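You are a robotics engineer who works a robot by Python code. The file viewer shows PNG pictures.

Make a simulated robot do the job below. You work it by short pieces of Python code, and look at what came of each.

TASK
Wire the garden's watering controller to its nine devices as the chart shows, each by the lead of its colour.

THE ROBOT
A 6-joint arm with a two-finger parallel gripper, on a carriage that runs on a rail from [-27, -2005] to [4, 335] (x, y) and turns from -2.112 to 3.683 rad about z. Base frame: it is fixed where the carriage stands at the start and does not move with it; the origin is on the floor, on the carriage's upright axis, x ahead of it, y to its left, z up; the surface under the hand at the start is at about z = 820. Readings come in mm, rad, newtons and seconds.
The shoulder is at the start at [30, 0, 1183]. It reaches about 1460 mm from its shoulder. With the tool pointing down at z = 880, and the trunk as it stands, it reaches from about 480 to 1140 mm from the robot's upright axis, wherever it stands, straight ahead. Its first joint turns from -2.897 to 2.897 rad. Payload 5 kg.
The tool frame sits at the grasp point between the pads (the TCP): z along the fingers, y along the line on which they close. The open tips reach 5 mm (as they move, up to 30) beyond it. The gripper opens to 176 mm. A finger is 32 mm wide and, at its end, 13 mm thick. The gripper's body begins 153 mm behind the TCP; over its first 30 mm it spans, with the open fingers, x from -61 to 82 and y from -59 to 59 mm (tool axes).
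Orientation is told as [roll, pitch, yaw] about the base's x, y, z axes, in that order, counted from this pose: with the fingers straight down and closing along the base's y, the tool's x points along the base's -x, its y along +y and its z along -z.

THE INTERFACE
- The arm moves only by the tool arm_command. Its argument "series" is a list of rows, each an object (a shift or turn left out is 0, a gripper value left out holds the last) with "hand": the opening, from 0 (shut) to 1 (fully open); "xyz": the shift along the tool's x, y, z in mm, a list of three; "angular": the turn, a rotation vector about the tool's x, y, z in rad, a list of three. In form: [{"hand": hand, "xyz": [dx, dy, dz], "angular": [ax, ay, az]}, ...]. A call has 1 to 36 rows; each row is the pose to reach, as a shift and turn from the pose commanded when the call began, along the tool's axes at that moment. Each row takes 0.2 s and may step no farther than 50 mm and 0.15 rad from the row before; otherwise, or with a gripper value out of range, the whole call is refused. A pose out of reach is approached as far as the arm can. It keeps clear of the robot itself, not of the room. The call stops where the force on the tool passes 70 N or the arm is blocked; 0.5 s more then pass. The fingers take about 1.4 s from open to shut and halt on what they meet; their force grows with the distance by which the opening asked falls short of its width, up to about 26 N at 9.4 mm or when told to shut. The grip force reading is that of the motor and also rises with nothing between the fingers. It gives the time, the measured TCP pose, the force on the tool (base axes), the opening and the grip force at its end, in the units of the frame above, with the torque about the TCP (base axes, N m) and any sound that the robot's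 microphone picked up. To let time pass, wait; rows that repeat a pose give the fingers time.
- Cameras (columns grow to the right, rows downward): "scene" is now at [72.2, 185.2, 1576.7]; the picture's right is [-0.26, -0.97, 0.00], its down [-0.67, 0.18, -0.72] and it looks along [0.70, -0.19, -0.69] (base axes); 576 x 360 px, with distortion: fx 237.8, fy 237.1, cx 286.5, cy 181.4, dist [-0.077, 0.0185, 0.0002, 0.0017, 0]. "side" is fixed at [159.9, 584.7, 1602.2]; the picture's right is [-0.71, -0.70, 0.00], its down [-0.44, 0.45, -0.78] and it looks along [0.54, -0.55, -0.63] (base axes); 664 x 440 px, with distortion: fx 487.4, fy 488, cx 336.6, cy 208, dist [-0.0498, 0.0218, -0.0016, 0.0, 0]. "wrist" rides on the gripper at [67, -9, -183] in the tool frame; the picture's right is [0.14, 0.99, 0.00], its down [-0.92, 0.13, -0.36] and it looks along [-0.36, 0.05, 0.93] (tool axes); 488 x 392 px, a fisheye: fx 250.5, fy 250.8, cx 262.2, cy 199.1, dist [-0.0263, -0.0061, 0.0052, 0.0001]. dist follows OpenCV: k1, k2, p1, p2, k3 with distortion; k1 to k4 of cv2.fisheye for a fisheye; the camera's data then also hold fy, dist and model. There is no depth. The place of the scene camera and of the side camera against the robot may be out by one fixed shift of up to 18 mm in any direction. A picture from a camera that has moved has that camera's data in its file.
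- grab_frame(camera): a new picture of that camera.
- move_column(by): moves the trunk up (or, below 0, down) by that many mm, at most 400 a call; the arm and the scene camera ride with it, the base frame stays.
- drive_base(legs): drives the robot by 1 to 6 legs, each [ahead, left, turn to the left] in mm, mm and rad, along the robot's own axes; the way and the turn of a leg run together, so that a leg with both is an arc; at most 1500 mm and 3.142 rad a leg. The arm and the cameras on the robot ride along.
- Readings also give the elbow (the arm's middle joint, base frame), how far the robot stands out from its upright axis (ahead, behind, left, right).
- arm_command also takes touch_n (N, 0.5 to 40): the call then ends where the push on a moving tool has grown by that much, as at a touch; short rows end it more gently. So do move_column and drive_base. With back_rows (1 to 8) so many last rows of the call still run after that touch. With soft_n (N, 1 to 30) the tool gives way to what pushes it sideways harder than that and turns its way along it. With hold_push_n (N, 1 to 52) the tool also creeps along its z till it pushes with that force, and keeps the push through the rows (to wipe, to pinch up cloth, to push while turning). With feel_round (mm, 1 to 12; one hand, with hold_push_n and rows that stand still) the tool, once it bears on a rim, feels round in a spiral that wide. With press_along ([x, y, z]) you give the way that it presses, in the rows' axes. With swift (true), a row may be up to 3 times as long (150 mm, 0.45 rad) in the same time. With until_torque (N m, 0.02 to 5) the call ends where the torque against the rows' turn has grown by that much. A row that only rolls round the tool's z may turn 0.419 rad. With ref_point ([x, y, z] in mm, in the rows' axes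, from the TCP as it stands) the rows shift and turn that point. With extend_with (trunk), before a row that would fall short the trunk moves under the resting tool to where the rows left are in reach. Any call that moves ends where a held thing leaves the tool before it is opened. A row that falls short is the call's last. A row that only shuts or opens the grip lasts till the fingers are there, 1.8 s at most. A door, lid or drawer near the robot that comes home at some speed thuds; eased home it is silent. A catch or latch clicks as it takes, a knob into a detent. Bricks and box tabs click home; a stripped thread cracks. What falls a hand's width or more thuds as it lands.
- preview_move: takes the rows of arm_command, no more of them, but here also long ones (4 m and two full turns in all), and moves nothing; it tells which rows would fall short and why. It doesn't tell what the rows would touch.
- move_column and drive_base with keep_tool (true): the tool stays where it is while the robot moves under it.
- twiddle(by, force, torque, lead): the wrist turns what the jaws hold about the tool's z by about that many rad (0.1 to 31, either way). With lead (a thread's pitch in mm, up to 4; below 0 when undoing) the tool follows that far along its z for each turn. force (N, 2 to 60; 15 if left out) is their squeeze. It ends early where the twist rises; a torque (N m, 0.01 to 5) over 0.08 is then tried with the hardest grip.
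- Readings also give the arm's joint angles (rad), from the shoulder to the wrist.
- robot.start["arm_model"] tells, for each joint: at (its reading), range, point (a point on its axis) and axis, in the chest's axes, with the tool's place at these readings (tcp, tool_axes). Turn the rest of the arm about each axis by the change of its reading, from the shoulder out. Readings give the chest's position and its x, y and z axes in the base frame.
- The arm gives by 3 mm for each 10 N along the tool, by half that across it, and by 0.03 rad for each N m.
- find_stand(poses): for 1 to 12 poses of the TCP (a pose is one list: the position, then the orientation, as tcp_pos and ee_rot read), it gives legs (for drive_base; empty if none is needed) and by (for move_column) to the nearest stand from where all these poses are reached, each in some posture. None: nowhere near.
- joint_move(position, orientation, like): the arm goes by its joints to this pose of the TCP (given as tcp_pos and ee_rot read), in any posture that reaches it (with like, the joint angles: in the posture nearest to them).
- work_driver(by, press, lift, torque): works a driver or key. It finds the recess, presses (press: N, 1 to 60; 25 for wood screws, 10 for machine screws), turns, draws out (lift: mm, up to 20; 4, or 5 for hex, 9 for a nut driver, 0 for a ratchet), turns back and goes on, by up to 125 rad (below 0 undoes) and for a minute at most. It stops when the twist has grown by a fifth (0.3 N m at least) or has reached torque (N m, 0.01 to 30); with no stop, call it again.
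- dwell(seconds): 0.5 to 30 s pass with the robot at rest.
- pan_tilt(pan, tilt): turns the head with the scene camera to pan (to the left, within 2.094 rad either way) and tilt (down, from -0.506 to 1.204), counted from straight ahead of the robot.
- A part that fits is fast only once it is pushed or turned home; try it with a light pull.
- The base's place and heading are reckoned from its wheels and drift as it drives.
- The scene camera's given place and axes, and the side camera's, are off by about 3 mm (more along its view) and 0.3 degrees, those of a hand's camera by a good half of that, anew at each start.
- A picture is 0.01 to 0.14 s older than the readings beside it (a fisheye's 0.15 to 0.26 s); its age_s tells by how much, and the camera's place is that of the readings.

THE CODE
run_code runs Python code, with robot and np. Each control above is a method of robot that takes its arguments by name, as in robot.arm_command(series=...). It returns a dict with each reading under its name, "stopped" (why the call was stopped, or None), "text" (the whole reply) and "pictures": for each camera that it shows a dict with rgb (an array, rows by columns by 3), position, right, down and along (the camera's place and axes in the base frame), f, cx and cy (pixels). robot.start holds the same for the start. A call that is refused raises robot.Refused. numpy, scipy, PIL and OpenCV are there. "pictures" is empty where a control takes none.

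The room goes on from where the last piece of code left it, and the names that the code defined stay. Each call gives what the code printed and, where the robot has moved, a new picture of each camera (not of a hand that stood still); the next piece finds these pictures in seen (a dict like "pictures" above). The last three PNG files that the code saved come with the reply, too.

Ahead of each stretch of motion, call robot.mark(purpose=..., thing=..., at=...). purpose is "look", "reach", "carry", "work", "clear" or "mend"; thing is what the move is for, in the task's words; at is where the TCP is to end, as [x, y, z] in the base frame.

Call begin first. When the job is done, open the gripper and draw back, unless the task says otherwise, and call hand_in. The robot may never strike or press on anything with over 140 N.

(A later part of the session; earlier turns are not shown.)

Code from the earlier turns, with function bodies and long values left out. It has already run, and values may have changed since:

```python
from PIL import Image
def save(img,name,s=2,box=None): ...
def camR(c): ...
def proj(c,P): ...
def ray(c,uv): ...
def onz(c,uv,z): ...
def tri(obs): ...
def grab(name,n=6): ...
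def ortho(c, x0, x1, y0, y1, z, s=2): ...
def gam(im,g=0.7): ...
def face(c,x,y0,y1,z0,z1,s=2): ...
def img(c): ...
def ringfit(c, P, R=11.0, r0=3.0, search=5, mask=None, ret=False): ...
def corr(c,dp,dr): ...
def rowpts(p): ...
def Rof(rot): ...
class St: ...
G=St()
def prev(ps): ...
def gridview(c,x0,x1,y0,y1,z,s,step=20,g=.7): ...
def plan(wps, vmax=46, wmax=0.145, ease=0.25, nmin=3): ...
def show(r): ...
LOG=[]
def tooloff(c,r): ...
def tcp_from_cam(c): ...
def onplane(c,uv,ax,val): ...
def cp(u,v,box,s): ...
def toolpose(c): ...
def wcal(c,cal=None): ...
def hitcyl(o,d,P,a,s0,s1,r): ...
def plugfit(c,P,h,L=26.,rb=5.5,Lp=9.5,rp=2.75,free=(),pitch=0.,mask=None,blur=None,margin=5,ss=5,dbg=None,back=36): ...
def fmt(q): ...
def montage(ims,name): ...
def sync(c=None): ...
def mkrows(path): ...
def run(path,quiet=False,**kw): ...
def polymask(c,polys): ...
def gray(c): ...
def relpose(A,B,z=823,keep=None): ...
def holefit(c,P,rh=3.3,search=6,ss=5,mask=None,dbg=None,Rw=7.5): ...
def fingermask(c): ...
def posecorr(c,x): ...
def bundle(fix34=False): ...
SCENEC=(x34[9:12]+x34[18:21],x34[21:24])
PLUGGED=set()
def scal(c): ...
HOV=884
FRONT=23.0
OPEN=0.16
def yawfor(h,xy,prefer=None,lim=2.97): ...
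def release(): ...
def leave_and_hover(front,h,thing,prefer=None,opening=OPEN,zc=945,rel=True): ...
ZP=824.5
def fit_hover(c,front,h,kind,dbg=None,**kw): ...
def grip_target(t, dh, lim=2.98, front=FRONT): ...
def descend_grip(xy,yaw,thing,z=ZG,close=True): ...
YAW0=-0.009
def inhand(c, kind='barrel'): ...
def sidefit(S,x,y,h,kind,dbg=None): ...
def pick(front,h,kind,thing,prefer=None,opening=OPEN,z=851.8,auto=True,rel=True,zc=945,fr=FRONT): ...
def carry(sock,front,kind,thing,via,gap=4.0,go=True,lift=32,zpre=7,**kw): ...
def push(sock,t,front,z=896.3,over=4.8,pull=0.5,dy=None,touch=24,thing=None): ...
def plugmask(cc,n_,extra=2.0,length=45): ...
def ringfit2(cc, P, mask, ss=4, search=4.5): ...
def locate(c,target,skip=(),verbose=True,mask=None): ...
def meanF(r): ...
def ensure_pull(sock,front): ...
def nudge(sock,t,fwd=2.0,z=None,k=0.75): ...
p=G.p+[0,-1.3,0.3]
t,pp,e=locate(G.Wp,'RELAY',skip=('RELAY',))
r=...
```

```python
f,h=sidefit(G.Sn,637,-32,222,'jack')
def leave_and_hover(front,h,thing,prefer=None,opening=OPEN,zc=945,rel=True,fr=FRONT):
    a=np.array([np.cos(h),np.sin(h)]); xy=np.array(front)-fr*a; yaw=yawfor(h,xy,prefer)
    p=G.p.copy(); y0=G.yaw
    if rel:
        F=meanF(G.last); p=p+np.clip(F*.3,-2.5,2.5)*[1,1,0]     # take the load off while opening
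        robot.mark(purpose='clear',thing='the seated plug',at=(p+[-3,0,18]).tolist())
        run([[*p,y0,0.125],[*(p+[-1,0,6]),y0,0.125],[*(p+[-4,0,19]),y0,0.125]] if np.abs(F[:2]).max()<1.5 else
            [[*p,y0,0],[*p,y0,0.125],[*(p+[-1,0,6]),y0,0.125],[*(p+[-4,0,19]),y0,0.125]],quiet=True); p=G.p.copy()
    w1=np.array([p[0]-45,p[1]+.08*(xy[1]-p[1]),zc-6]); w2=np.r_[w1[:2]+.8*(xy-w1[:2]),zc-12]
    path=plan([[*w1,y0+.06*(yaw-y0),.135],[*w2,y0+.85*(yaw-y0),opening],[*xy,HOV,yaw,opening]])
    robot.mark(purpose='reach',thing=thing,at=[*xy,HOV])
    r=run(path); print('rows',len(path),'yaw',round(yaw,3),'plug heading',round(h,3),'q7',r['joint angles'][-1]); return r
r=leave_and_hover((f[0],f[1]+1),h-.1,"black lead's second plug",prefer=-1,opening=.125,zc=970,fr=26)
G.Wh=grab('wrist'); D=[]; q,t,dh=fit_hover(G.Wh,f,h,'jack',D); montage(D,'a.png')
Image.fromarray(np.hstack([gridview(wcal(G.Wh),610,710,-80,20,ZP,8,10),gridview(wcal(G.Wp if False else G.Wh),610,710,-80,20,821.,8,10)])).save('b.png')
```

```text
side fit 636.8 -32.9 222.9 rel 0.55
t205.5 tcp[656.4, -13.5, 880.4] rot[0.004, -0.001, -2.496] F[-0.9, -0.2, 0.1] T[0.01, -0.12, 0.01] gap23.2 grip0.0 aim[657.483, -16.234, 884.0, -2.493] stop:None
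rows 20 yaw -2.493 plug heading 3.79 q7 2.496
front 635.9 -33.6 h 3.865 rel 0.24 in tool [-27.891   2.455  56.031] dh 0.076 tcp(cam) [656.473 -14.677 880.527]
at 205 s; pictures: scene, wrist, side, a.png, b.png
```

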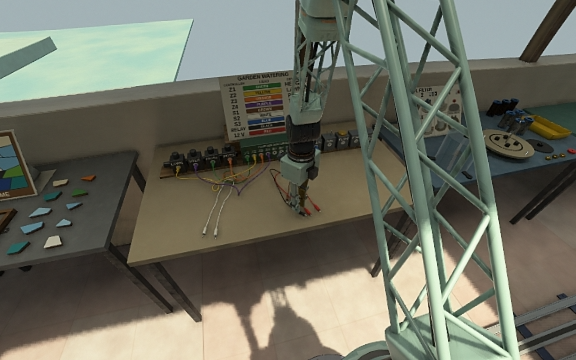

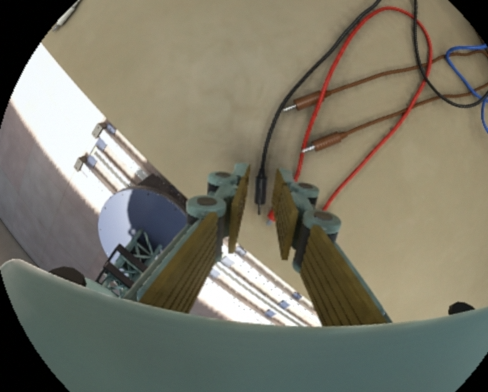

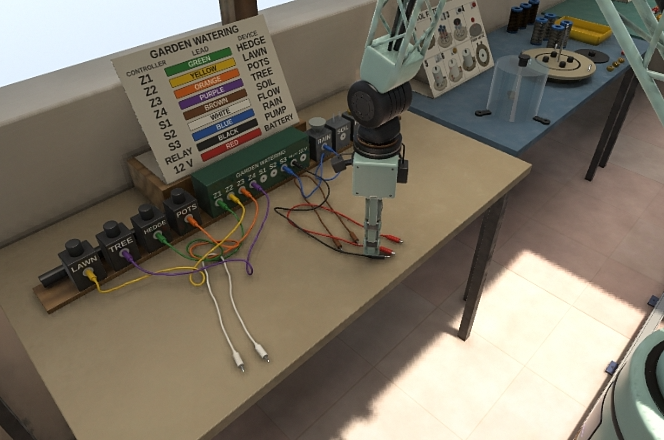

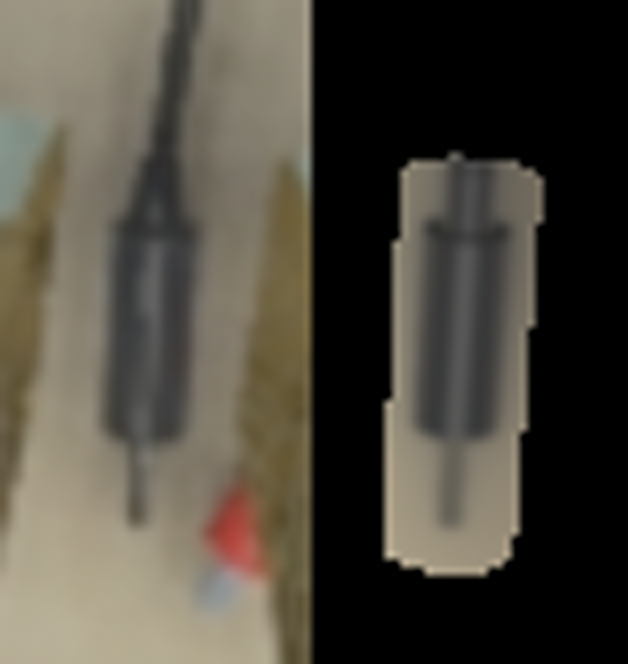

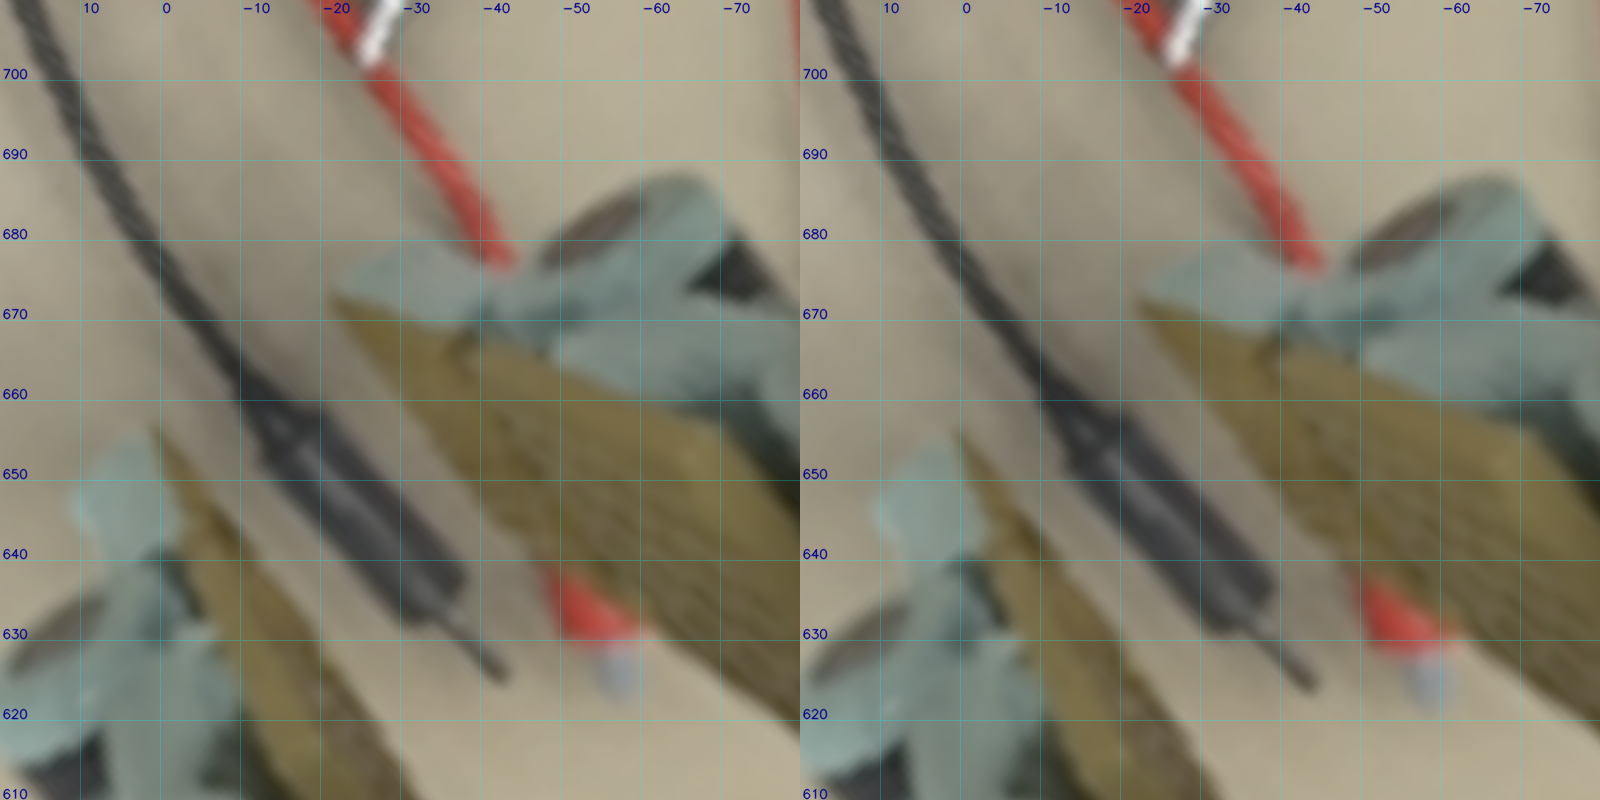

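```python
R=Rof([0,0,G.yaw]); P=G.p+R@np.array([-1.3,0.2,0]); y=G.yaw; o=.108
robot.mark(purpose='reach',thing="black lead's second plug",at=[*P[:2],852])
r=run([[*P[:2],z,y,o] for z in(880,875,870,865,860.5,857,854.5,853,852.3)],touch_n=3)
c=grab('wrist'); save(gam(c['rgb']),'a.png',9,(215,150,305,250))
if not r['stopped']:
    P2=G.p+R@np.array([0,0.9,0]); r=run([[*P2,y+.04,0]]); G.Wg=grab('wrist'); G.fr=inhand(G.Wg); print('front edge in hand',round(G.fr,1),'z cam',toolpose(G.Wg)[0][2])
    save(gam(G.Wg['rgb']),'b.png',9,(215,150,305,250))
```

```text
t207.6 tcp[656.4, -16.8, 850.4] rot[0.004, -0.001, -2.496] F[0.7, -0.7, 0.0] T[0.02, 0.01, -0.03] gap18.7 grip0.2 aim[656.567, -17.179, 852.3, -2.493] stop:None
t208.3 tcp[656.0, -15.8, 851.4] rot[0.005, -0.001, -2.453] F[0.2, 0.1, -1.4] T[0.01, 0.01, -0.02] gap11.7 grip25.4 aim[657.111, -17.896, 852.3, -2.453] stop:None
front edge in hand -26.9 z cam 850.9376522140881
at 208 s; pictures: scene, wrist, side, a.png, b.png
```

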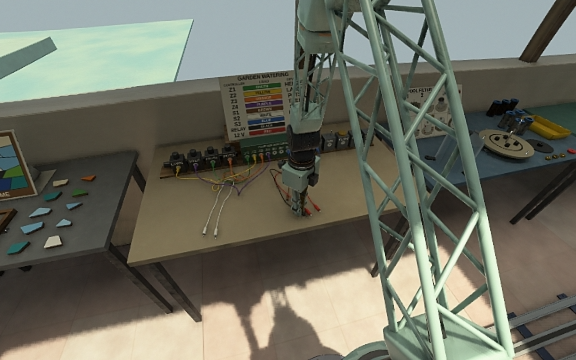

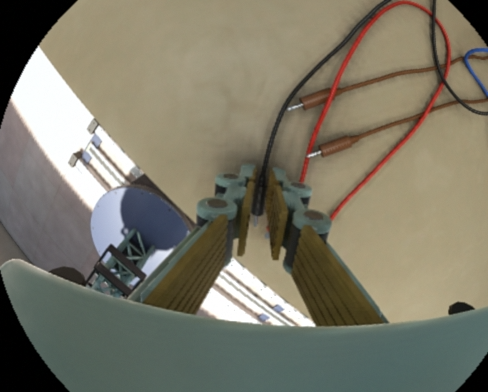

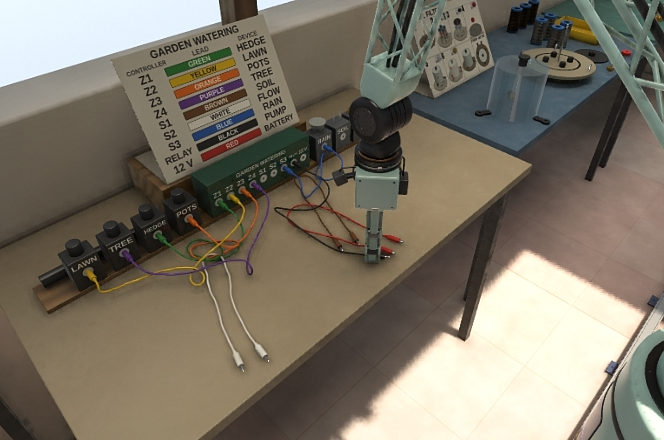

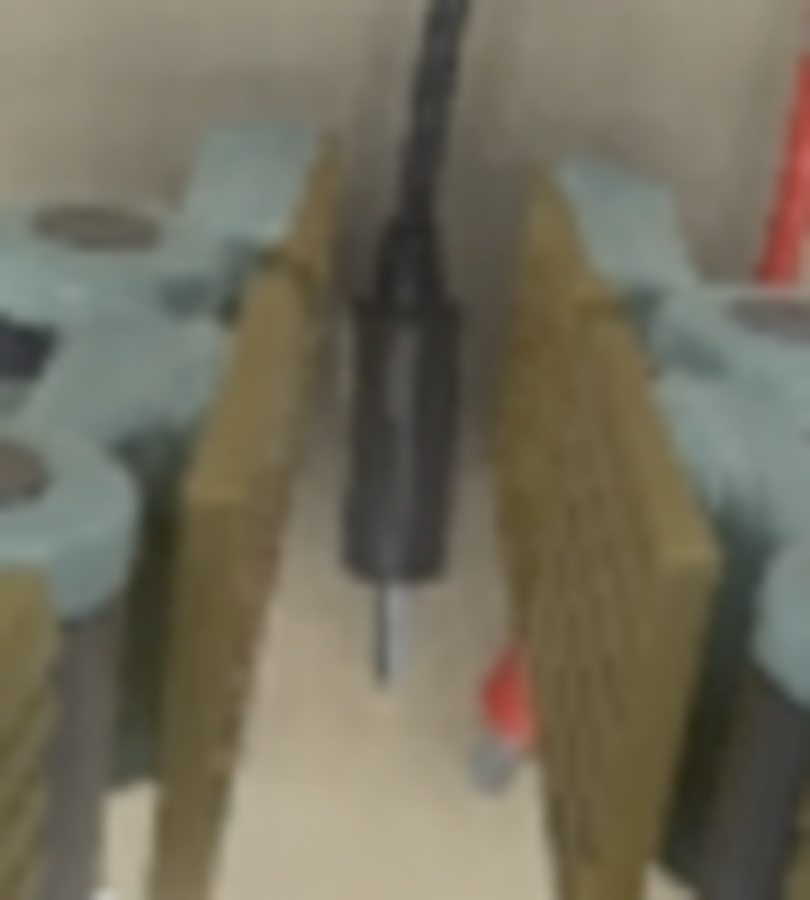

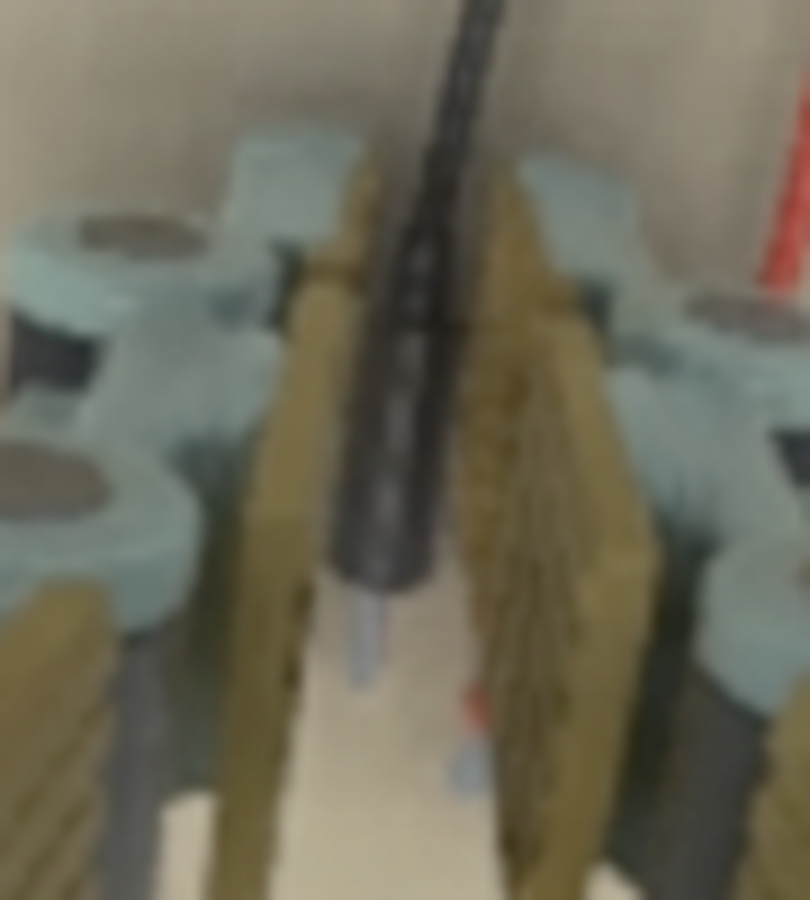

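```python
via=[(.22,(668,-35),1030),(.52,(695,-170),1160),(.82,(820,-415),1040)]
pp=carry('PUMP',G.fr,'jack','',via,zpre=25,go=False); print(len(pp),prev(pp[:,:4].tolist()))
r=carry('PUMP',G.fr,'jack',"black lead's second plug to PUMP",via,zpre=25)
t,p,e=locate(G.Wp,'PUMP')
Sn=grab('side'); save(gam(Sn['rgb']),'b.png',5,(230,80,480,290))
```

```text
26 every row is in reach
t213.8 tcp[959.0, -434.8, 895.5] rot[-0.003, -0.004, -0.006] F[0.0, 0.6, -0.3] T[-0.02, -0.03, 0.04] gap11.8 grip25.9 aim[959.548, -437.473, 896.0, -0.009] stop:None
rows 26
PUMP in tool [-46.815  -2.254  25.149] sd [0.142 0.114 0.236] | tcp [ 957.58  -435.353  895.089] rot [-0.002 -0.002 -0.005] | used ['12V', 'RAIN*', 'SOIL', 'BATTERY'] rms 0.096
front -26.9 err [-1.967  2.121 -0.911]
PUMP in tool [-46.697  -2.097  24.946] sd [0.154 0.095 0.264] | tcp [ 957.697 -435.574  894.891] rot [-0.001 -0.002 -0.004] | used ['12V', 'RAIN*', 'SOIL', 'PUMP', 'BATTERY'] rms 0.1
at 214 s; pictures: scene, wrist, side, a.png, b.png
```

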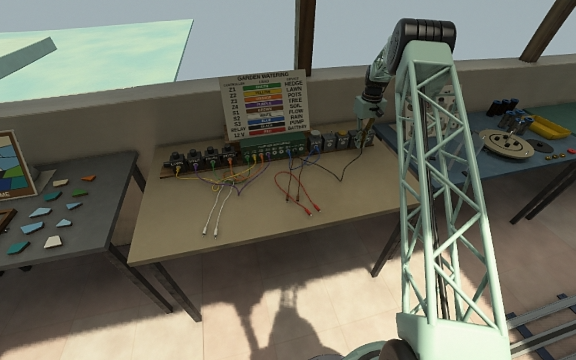

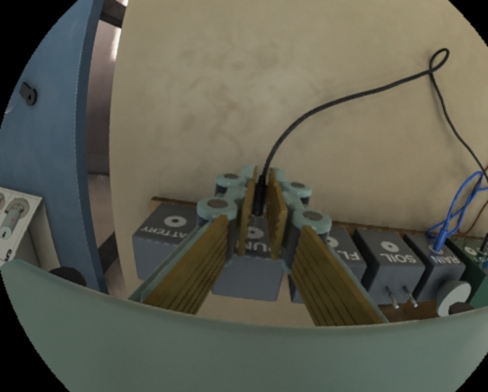

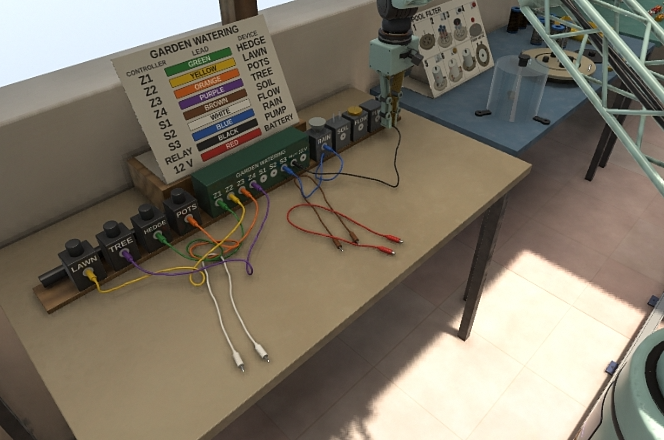

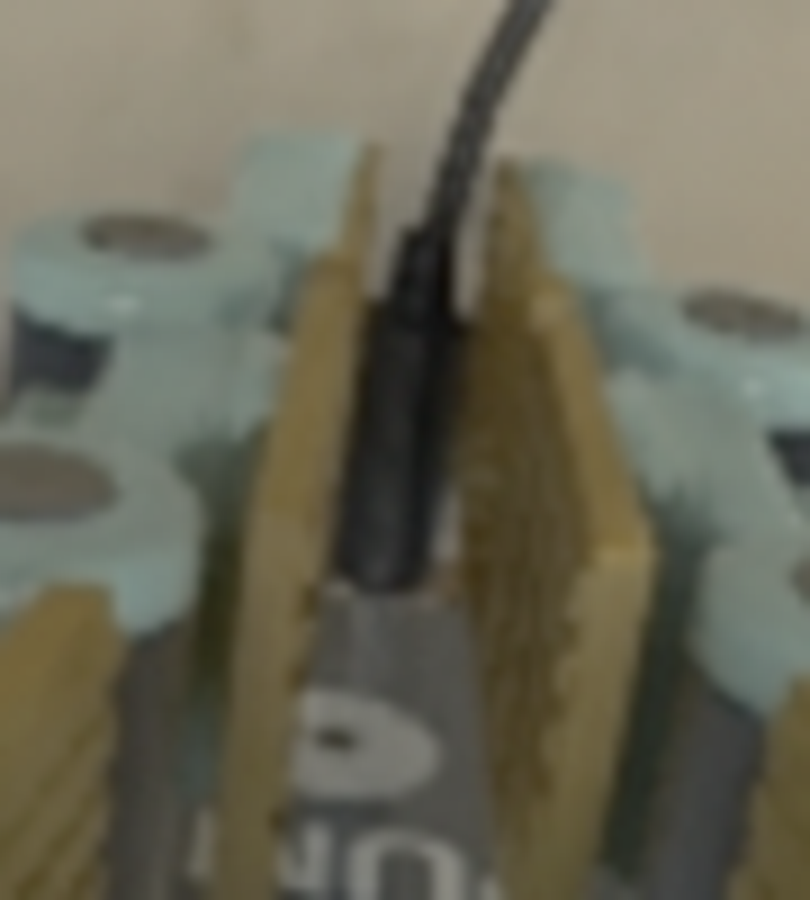

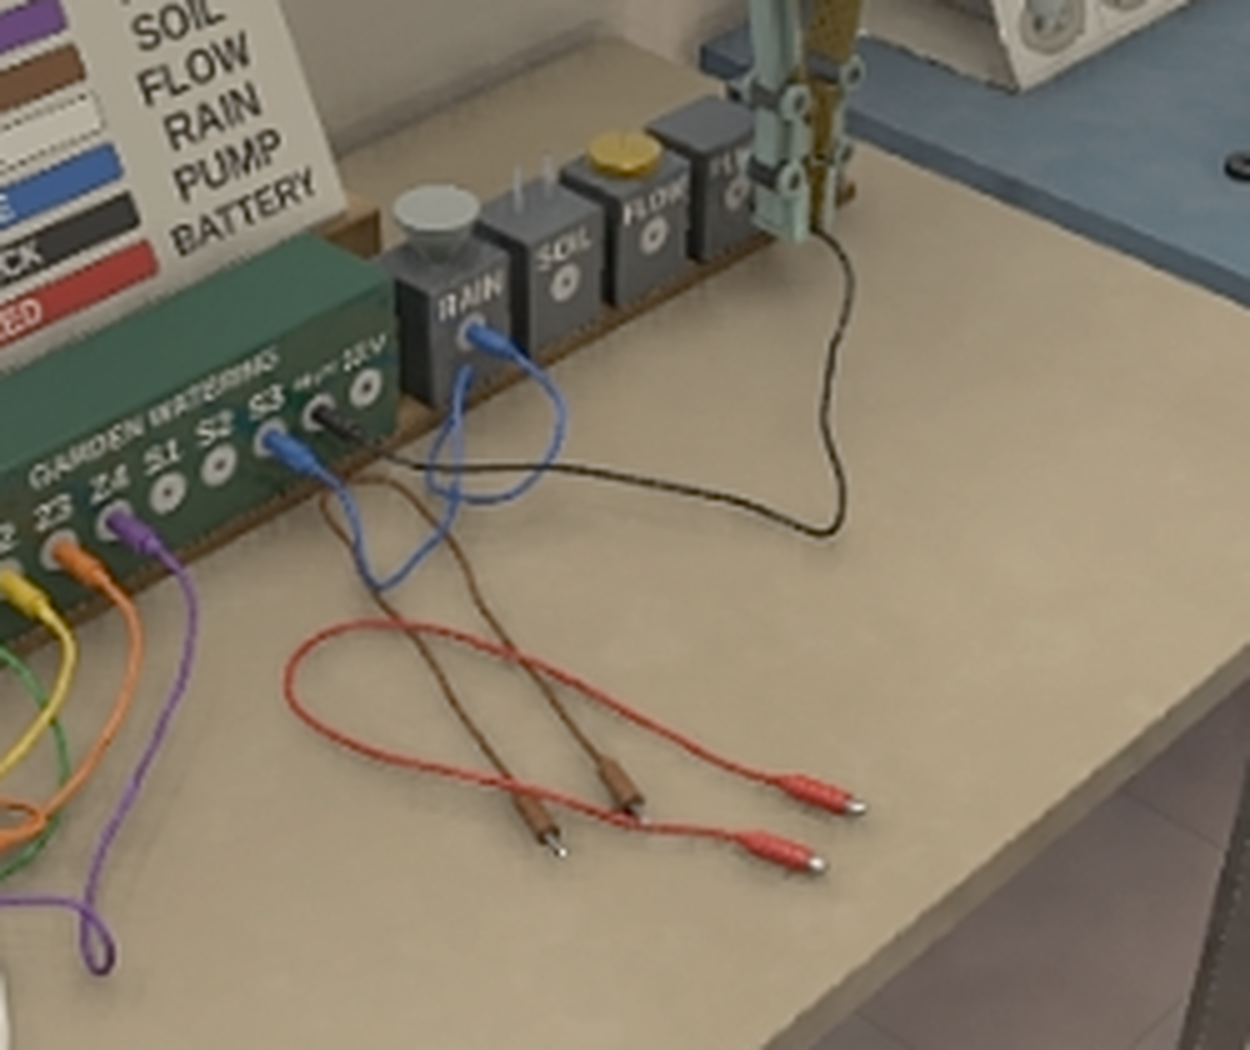

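```python
t=nudge('PUMP',t,fwd=3.2,z=897.6,k=.85)
if abs(t[1])<.7 and abs(t[2]-26.8)<.9:
    r,Wq,t2=push('PUMP',t,-26.4,z=G.p[2]+.5*(26.8-t[2]),pull=0.6,dy=t[1]*.8)
    print(ensure_pull('PUMP',-26.4) if 'PUMP' in PLUGGED else None)
```

```text
t214.5 tcp[962.1, -439.1, 894.0] rot[-0.002, -0.004, -0.006] F[0.5, 0.6, -0.1] T[0.0, -0.05, -0.05] gap11.8 grip26.1 aim[962.748, -439.255, 897.6, -0.009] stop:None
PUMP in tool [-42.579  -0.613  26.948] sd [0.135 0.109 0.231] | tcp [ 961.822 -437.043  896.931] rot [-0.001 -0.002 -0.004] | used ['12V', 'SOIL', 'BATTERY'] rms 0.021
err [-0.926  2.212 -0.669]
t217.3 tcp[976.7, -438.2, 896.1] rot[-0.002, 0.0, -0.005] F[-1.5, 0.6, 0.4] T[0.0, 0.08, -0.01] gap11.6 grip25.5 aim[977.127, -439.876, 897.526, -0.009] stop:None
   ['mean force: [-3.24, 1.26, 0.55]', 'heard: snap']
PUMP in tool [-27.169   0.229  26.457] sd [0.109 0.105 0.202] | tcp [ 977.241 -438.065  896.481] rot [ 0.    -0.001 -0.002] | used ['SOIL', 'FLOW', 'BATTERY'] rms 0.063
front edge -26.4 hole plane -27.2
SEATED PUMP
t218.0 tcp[976.5, -438.4, 895.9] rot[0.002, -0.007, -0.004] F[3.0, 3.9, 0.3] T[0.1, -0.04, 0.08] gap11.6 grip25.8 aim[975.005, -439.876, 897.526, -0.009] stop:None
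   ['mean force: [2.58, 2.93, -0.22]']
hole plane -27.2
True
at 218 s; pictures: scene, wrist, side, a.png
```

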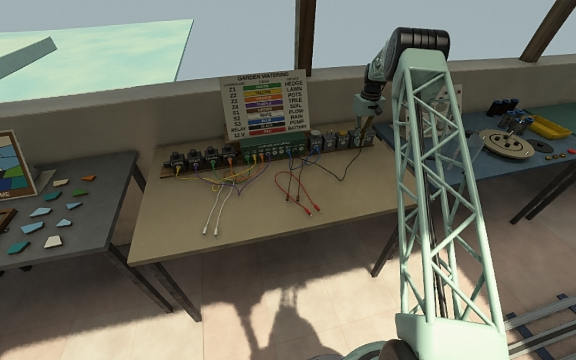

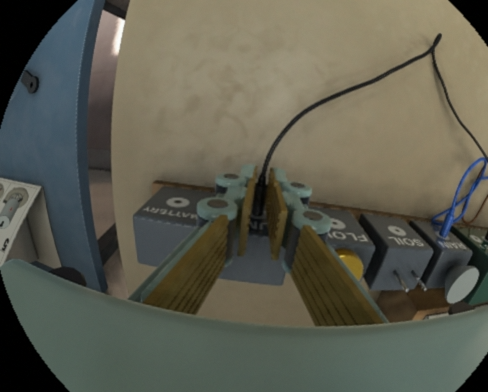

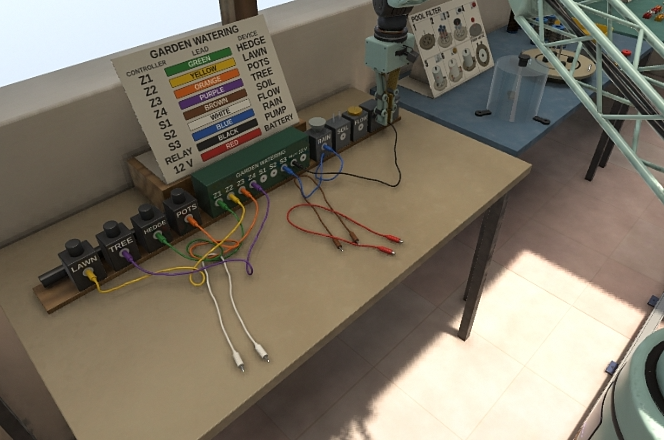

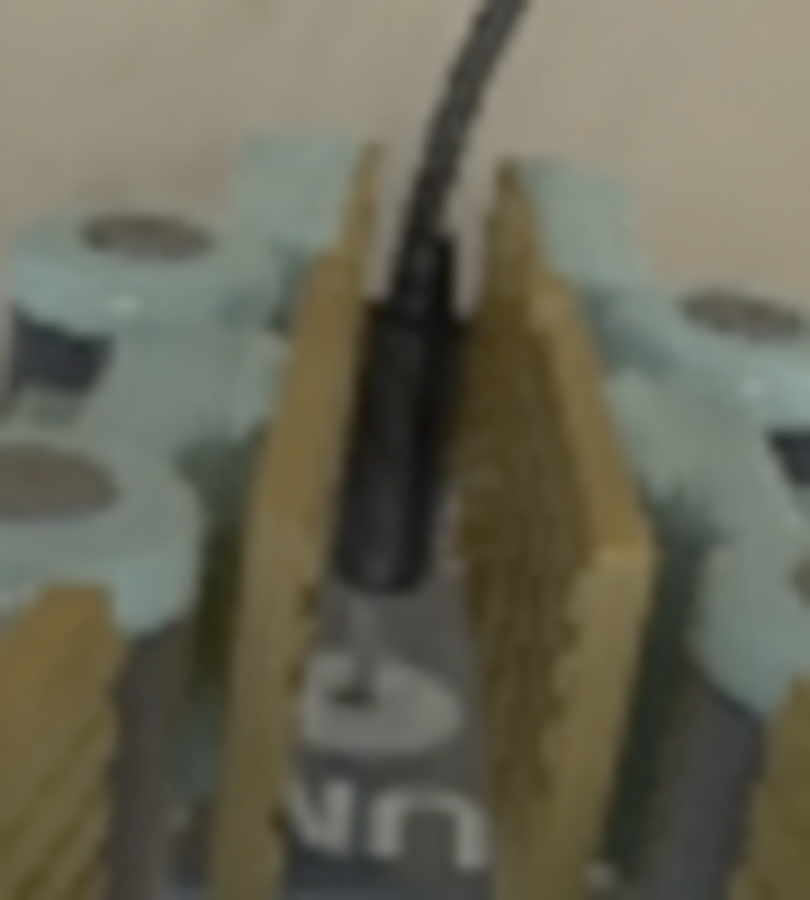

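```python
Sn=grab('side'); Cn=grab('scene')
Image.fromarray(np.hstack([gridview(scal(Sn),850,1030,-260,-40,866,3.5,20),gridview(corr(Cn,*SCENEC),850,1030,-260,-40,866,3.5,20)])).save('b.png')
f,h=sidefit(Sn,644,-97,193,'barrel')
r=pick((f[0]+.5,f[1]-1),h,'barrel',"red lead's first plug",prefer=-1,zc=970,z=851.6,fr=23.5)
```

```text
side fit 644.1 -97.1 194.9 rel 0.31
t224.6 tcp[667.1, -93.3, 884.7] rot[0.005, 0.004, -2.885] F[0.6, -0.4, 0.3] T[-0.05, -0.02, 0.01] gap27.7 grip0.1 aim[666.811, -92.186, 884.0, -2.882] stop:None
rows 23 yaw -2.882 plug heading 3.401 q7 2.752
front 643.6 -93.8 h 3.376 rel 0.26 in tool [-22.883  -5.55   59.383] dh -0.022 tcp(cam) [666.881 -93.061 883.98 ]
shift [-0.701  5.018] turn -0.022 left over 0.0
t226.4 tcp[666.9, -85.4, 850.7] rot[-0.001, 0.004, -2.904] F[-1.5, -0.7, 0.5] T[-0.02, -0.01, 0.0] gap12.2 grip25.7 aim[666.11, -87.168, 851.6, -2.904] stop:None
front edge in hand -23.3 z cam 851.5422419587557
at 226 s; pictures: scene, wrist, side, b.png, a.png
```

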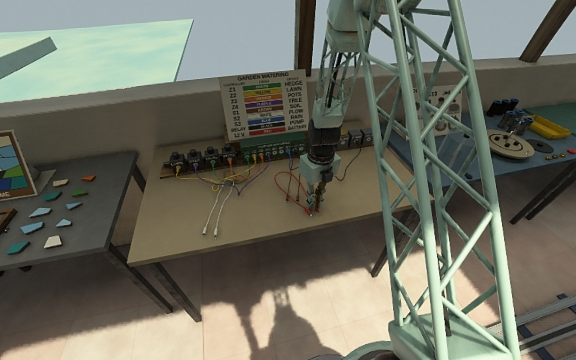

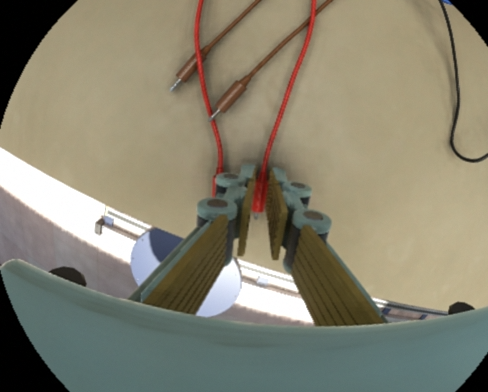

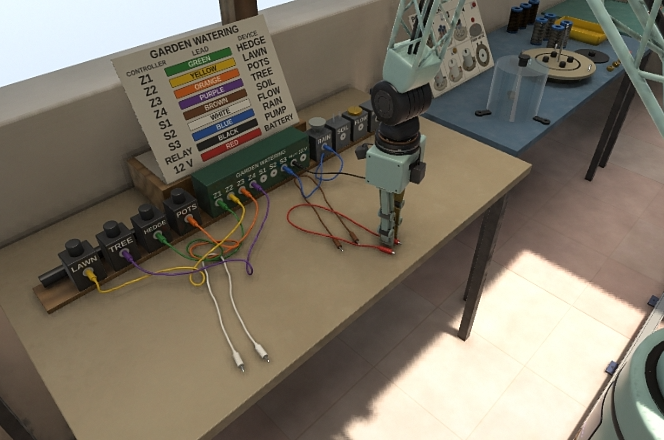

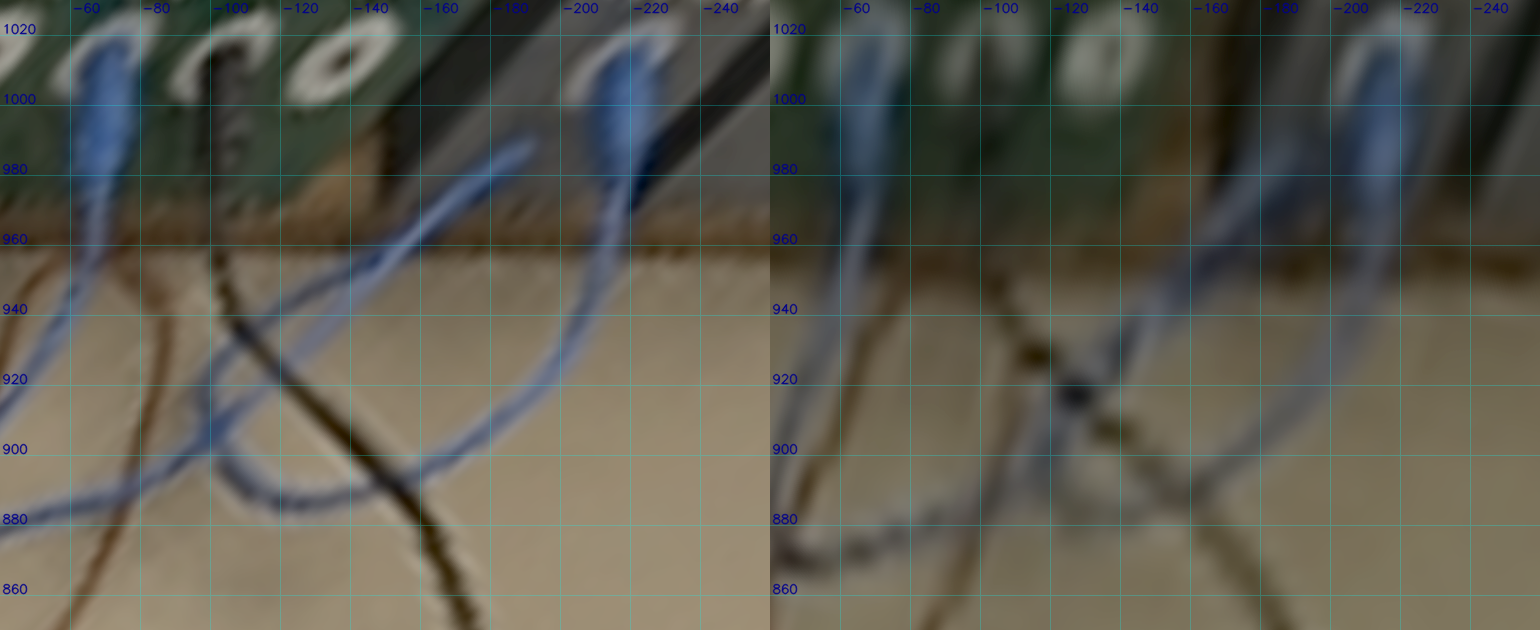

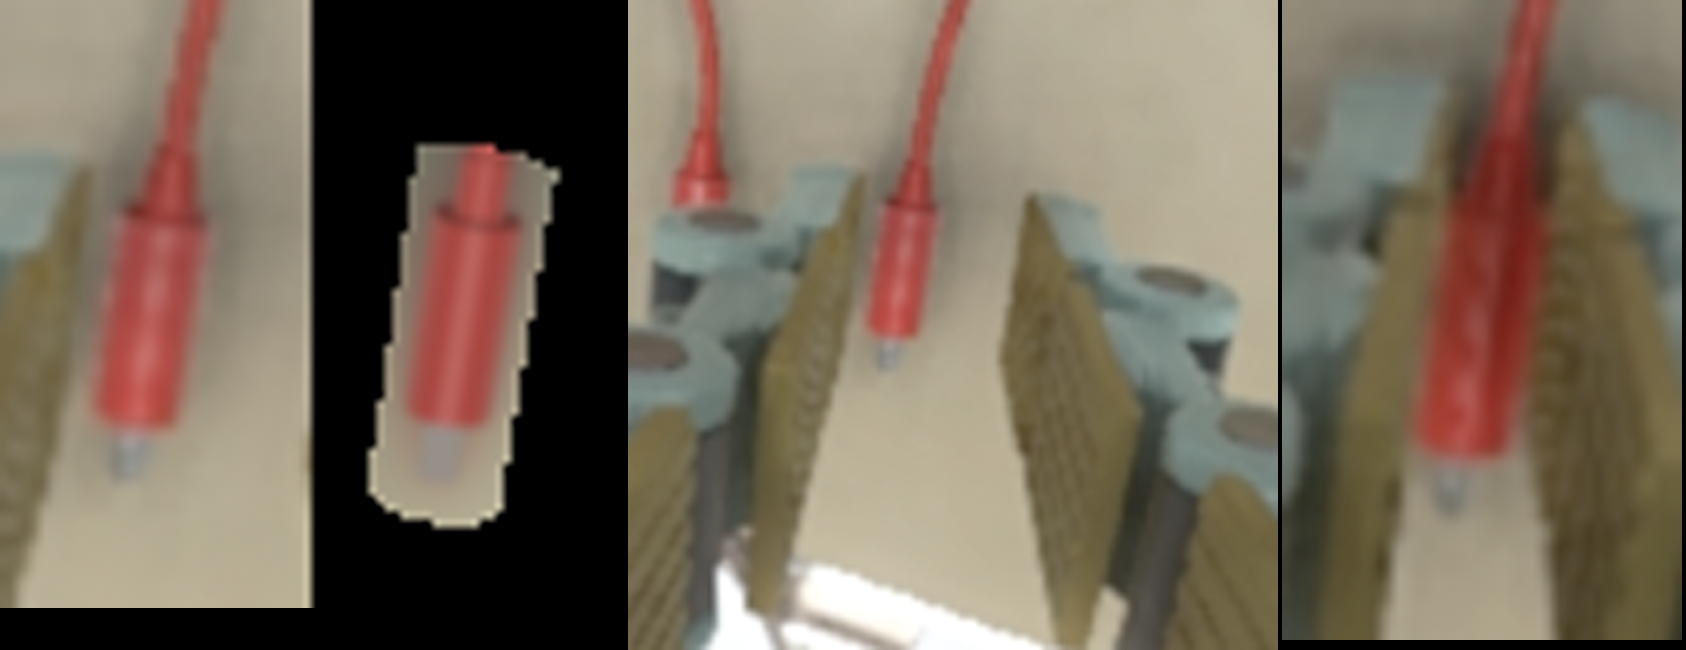

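```python
ZI=897.6
via=[(.35,(725,-135),945),(.7,(805,-160),965),(.9,(875,-142),958)]
r=carry('12V',G.fr,'barrel',"red lead's first plug to 12 V",via,zpre=32)
t,p,e=locate(G.Wp,'12V')
Sn=grab('side'); save(gam(Sn['rgb']),'b.png',5,(230,100,480,290))
```

```text
t232.4 tcp[970.4, -133.2, 896.1] rot[0.002, -0.002, -0.006] F[-0.4, 0.3, 0.4] T[0.0, 0.02, 0.0] gap12.2 grip25.5 aim[971.613, -133.57, 897.6, -0.009] stop:None
rows 27
12V in tool [-37.556  -1.303  27.048] sd [0.07  0.155 0.114] | tcp [ 970.288 -132.078  896.984] rot [-0.001 -0.003 -0.013] | used ['Z3*', 'Z4*', 'S1', 'S2', 'RAIN*', 'SOIL', 'FLOW'] rms 0.12
front -28.9 err [-1.325  1.492 -0.616]
12V in tool [-37.568  -1.077  27.088] sd [0.065 0.138 0.112] | tcp [ 970.272 -132.366  897.026] rot [ 0.001 -0.003 -0.013] | used ['Z2*', 'Z3*', 'Z4*', 'S1', 'S2', '12V', 'RAIN*', 'SOIL', 'FLOW'] rms 0.202
at 232 s; pictures: scene, wrist, side, a.png, b.png
```

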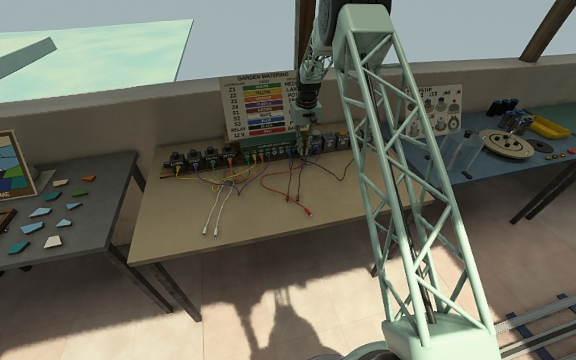

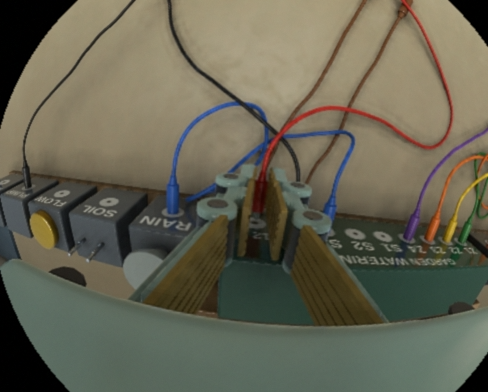

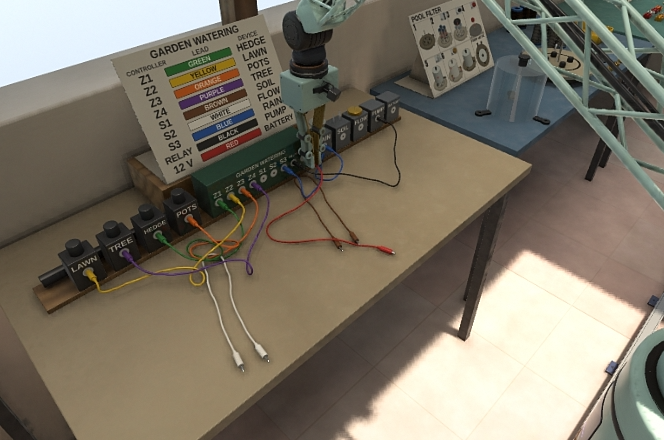

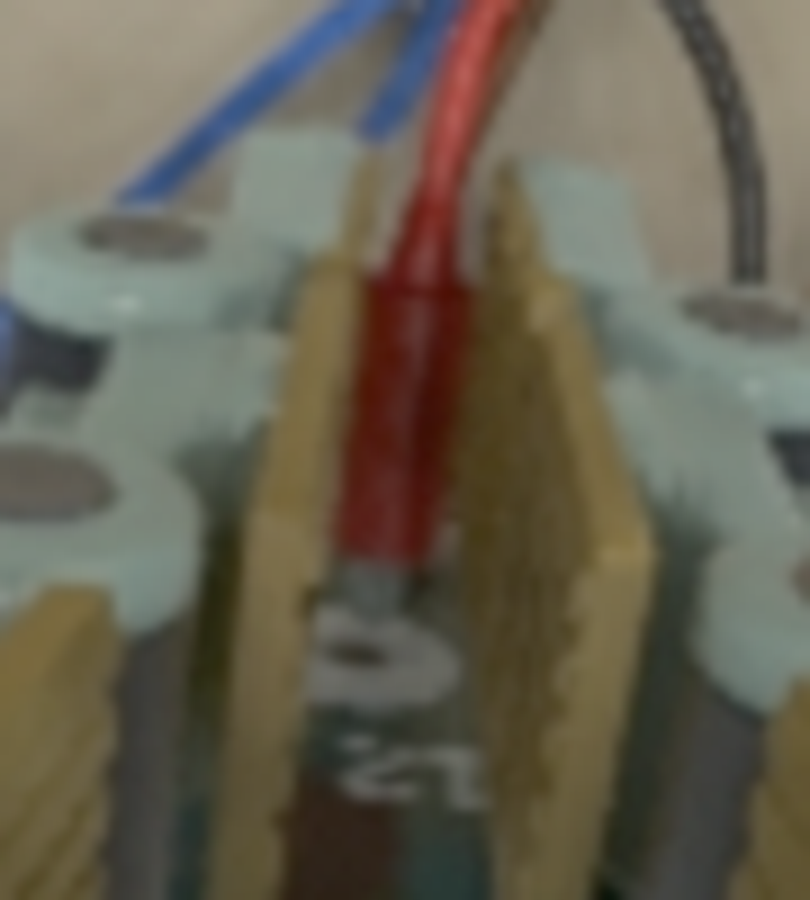

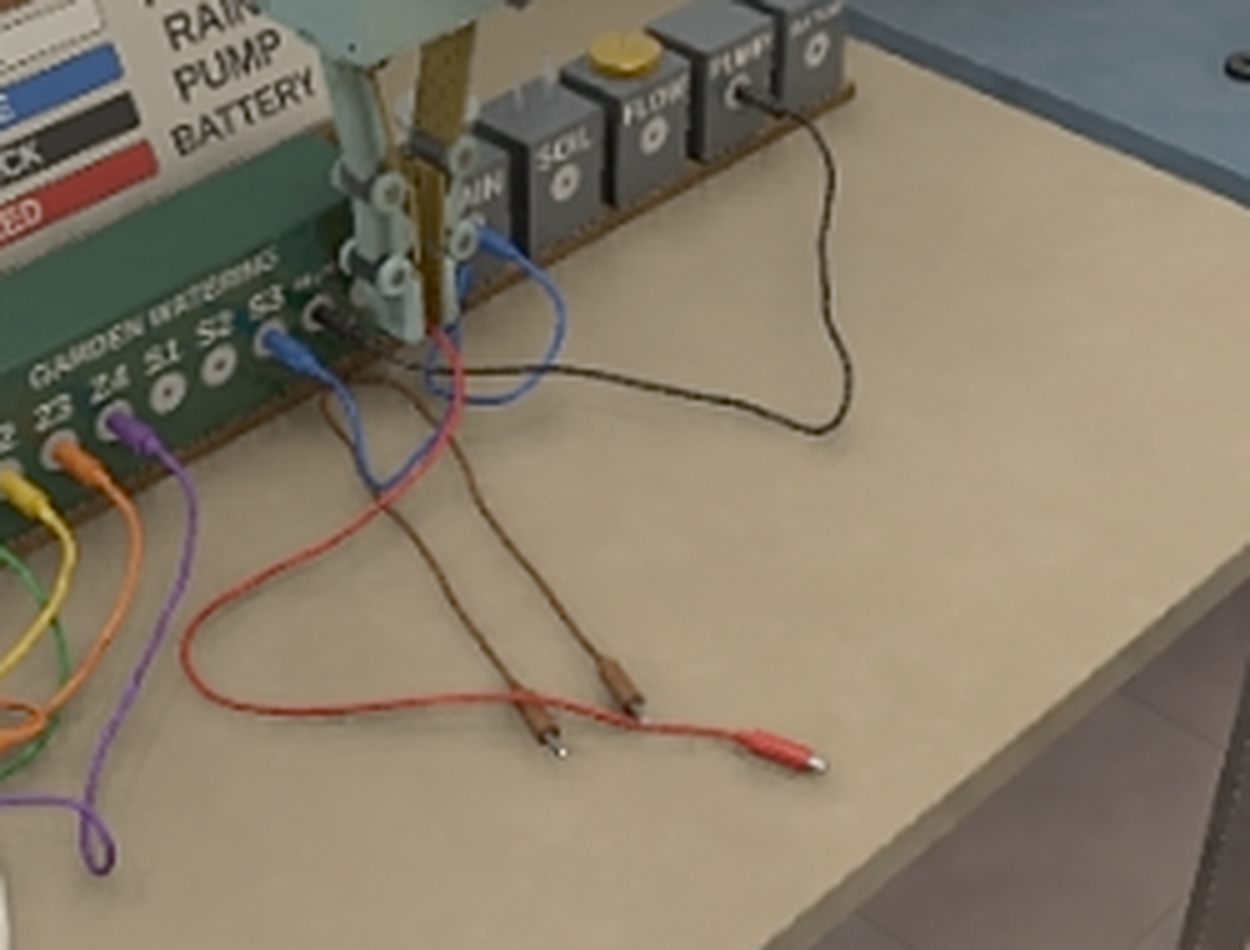

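```python
r,Wq,t2=push('12V',t,-24.0,z=897.6,pull=0.9,dy=-1.6)
print(ensure_pull('12V',-24.0) if '12V' in PLUGGED else None)
save(gam(Wq['rgb']),'a.png',9,(215,150,305,250))
```

```text
t234.9 tcp[983.4, -135.0, 896.8] rot[0.004, -0.006, -0.007] F[3.0, 0.3, -1.1] T[-0.02, -0.06, -0.01] gap11.4 grip25.4 aim[982.698, -135.27, 897.6, -0.009] stop:None
   ['mean force: [1.93, 0.2, 0.06]', 'heard: snap']
12V in tool [-24.084  -0.061  27.357] sd [0.068 0.158 0.114] | tcp [ 983.729 -133.713  897.329] rot [-0.001 -0.004 -0.004] | used ['Z3*', 'Z4*', 'S1', 'S2', 'SOIL', 'FLOW'] rms 0.071
front edge -24.0 hole plane -24.1
SEATED 12V
True
at 235 s; pictures: scene, wrist, side, a.png
```

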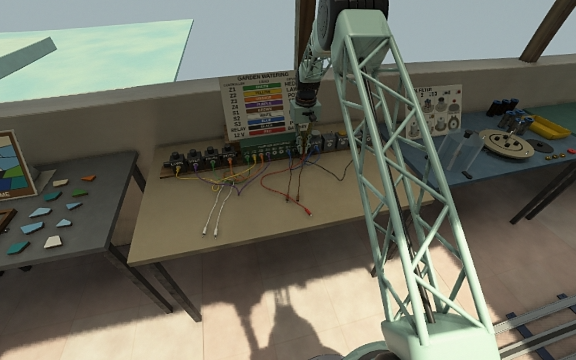

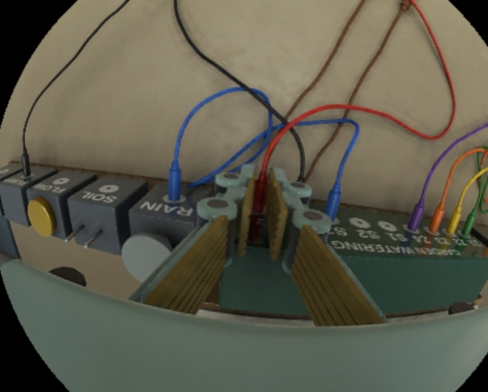

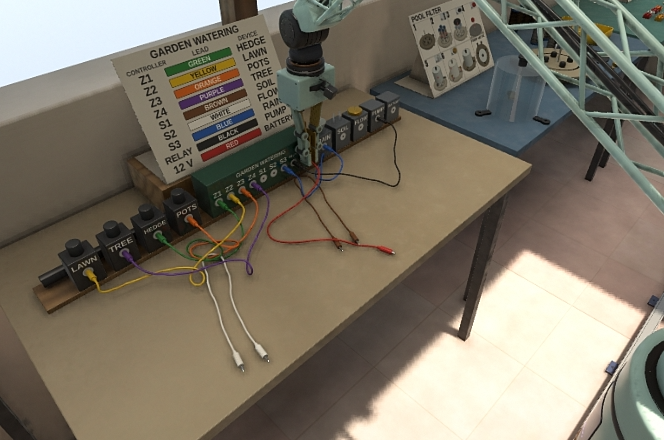

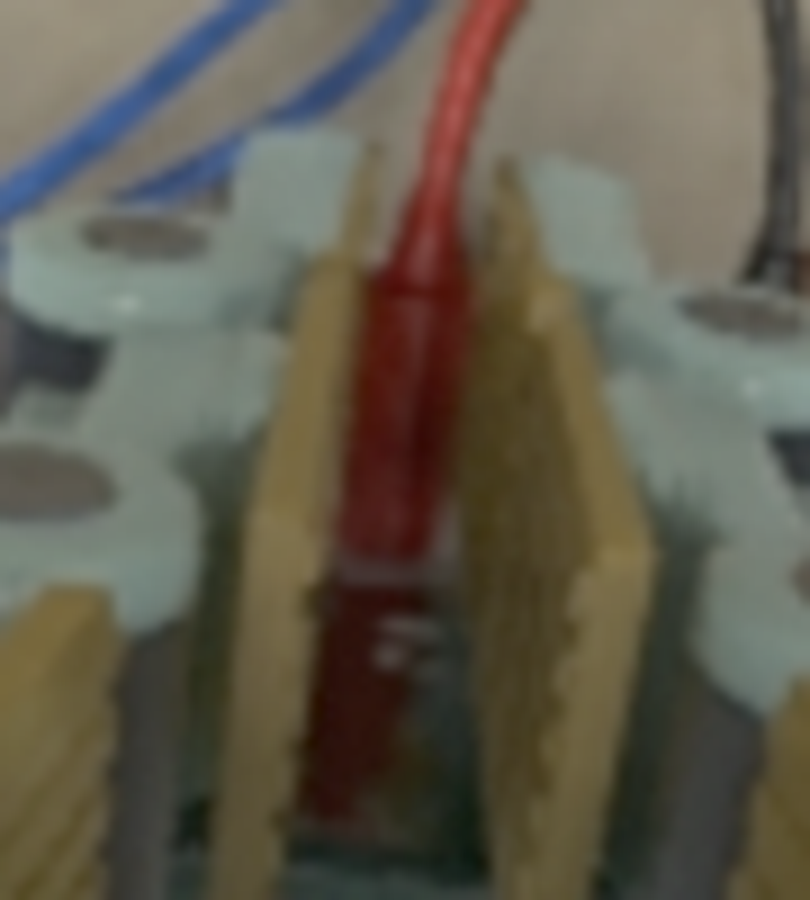

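```python
f,h=sidefit(G.Sn,632,-55,196,'barrel')
r=pick((f[0]+.5,f[1]),h,'barrel',"red lead's second plug",prefer=-1,zc=970,z=851.2,fr=23.5)
```

```text
side fit 633.1 -56.3 196.4 rel 0.27
t240.9 tcp[654.7, -49.6, 883.2] rot[0.008, 0.005, -2.858] F[-0.5, 0.4, -0.3] T[-0.05, -0.01, -0.02] gap27.5 grip0.0 aim[655.69, -49.79, 884.0, -2.856] stop:None
rows 22 yaw -2.856 plug heading 3.427 q7 2.8
front 631.9 -54.2 h 3.385 rel 0.28 in tool [-23.994  -3.834  60.238] dh -0.041 tcp(cam) [655.721 -50.797 884.818]
shift [-1.302  2.61 ] turn -0.041 left over 0.0
t242.9 tcp[653.9, -47.3, 849.7] rot[0.002, -0.002, -2.9] F[0.2, 0.3, 0.9] T[0.0, 0.01, -0.06] gap11.7 grip25.7 aim[654.388, -47.18, 851.2, -2.897] stop:None
front edge in hand -22.9 z cam 848.911768815487
at 243 s; pictures: scene, wrist, side, a.png
```

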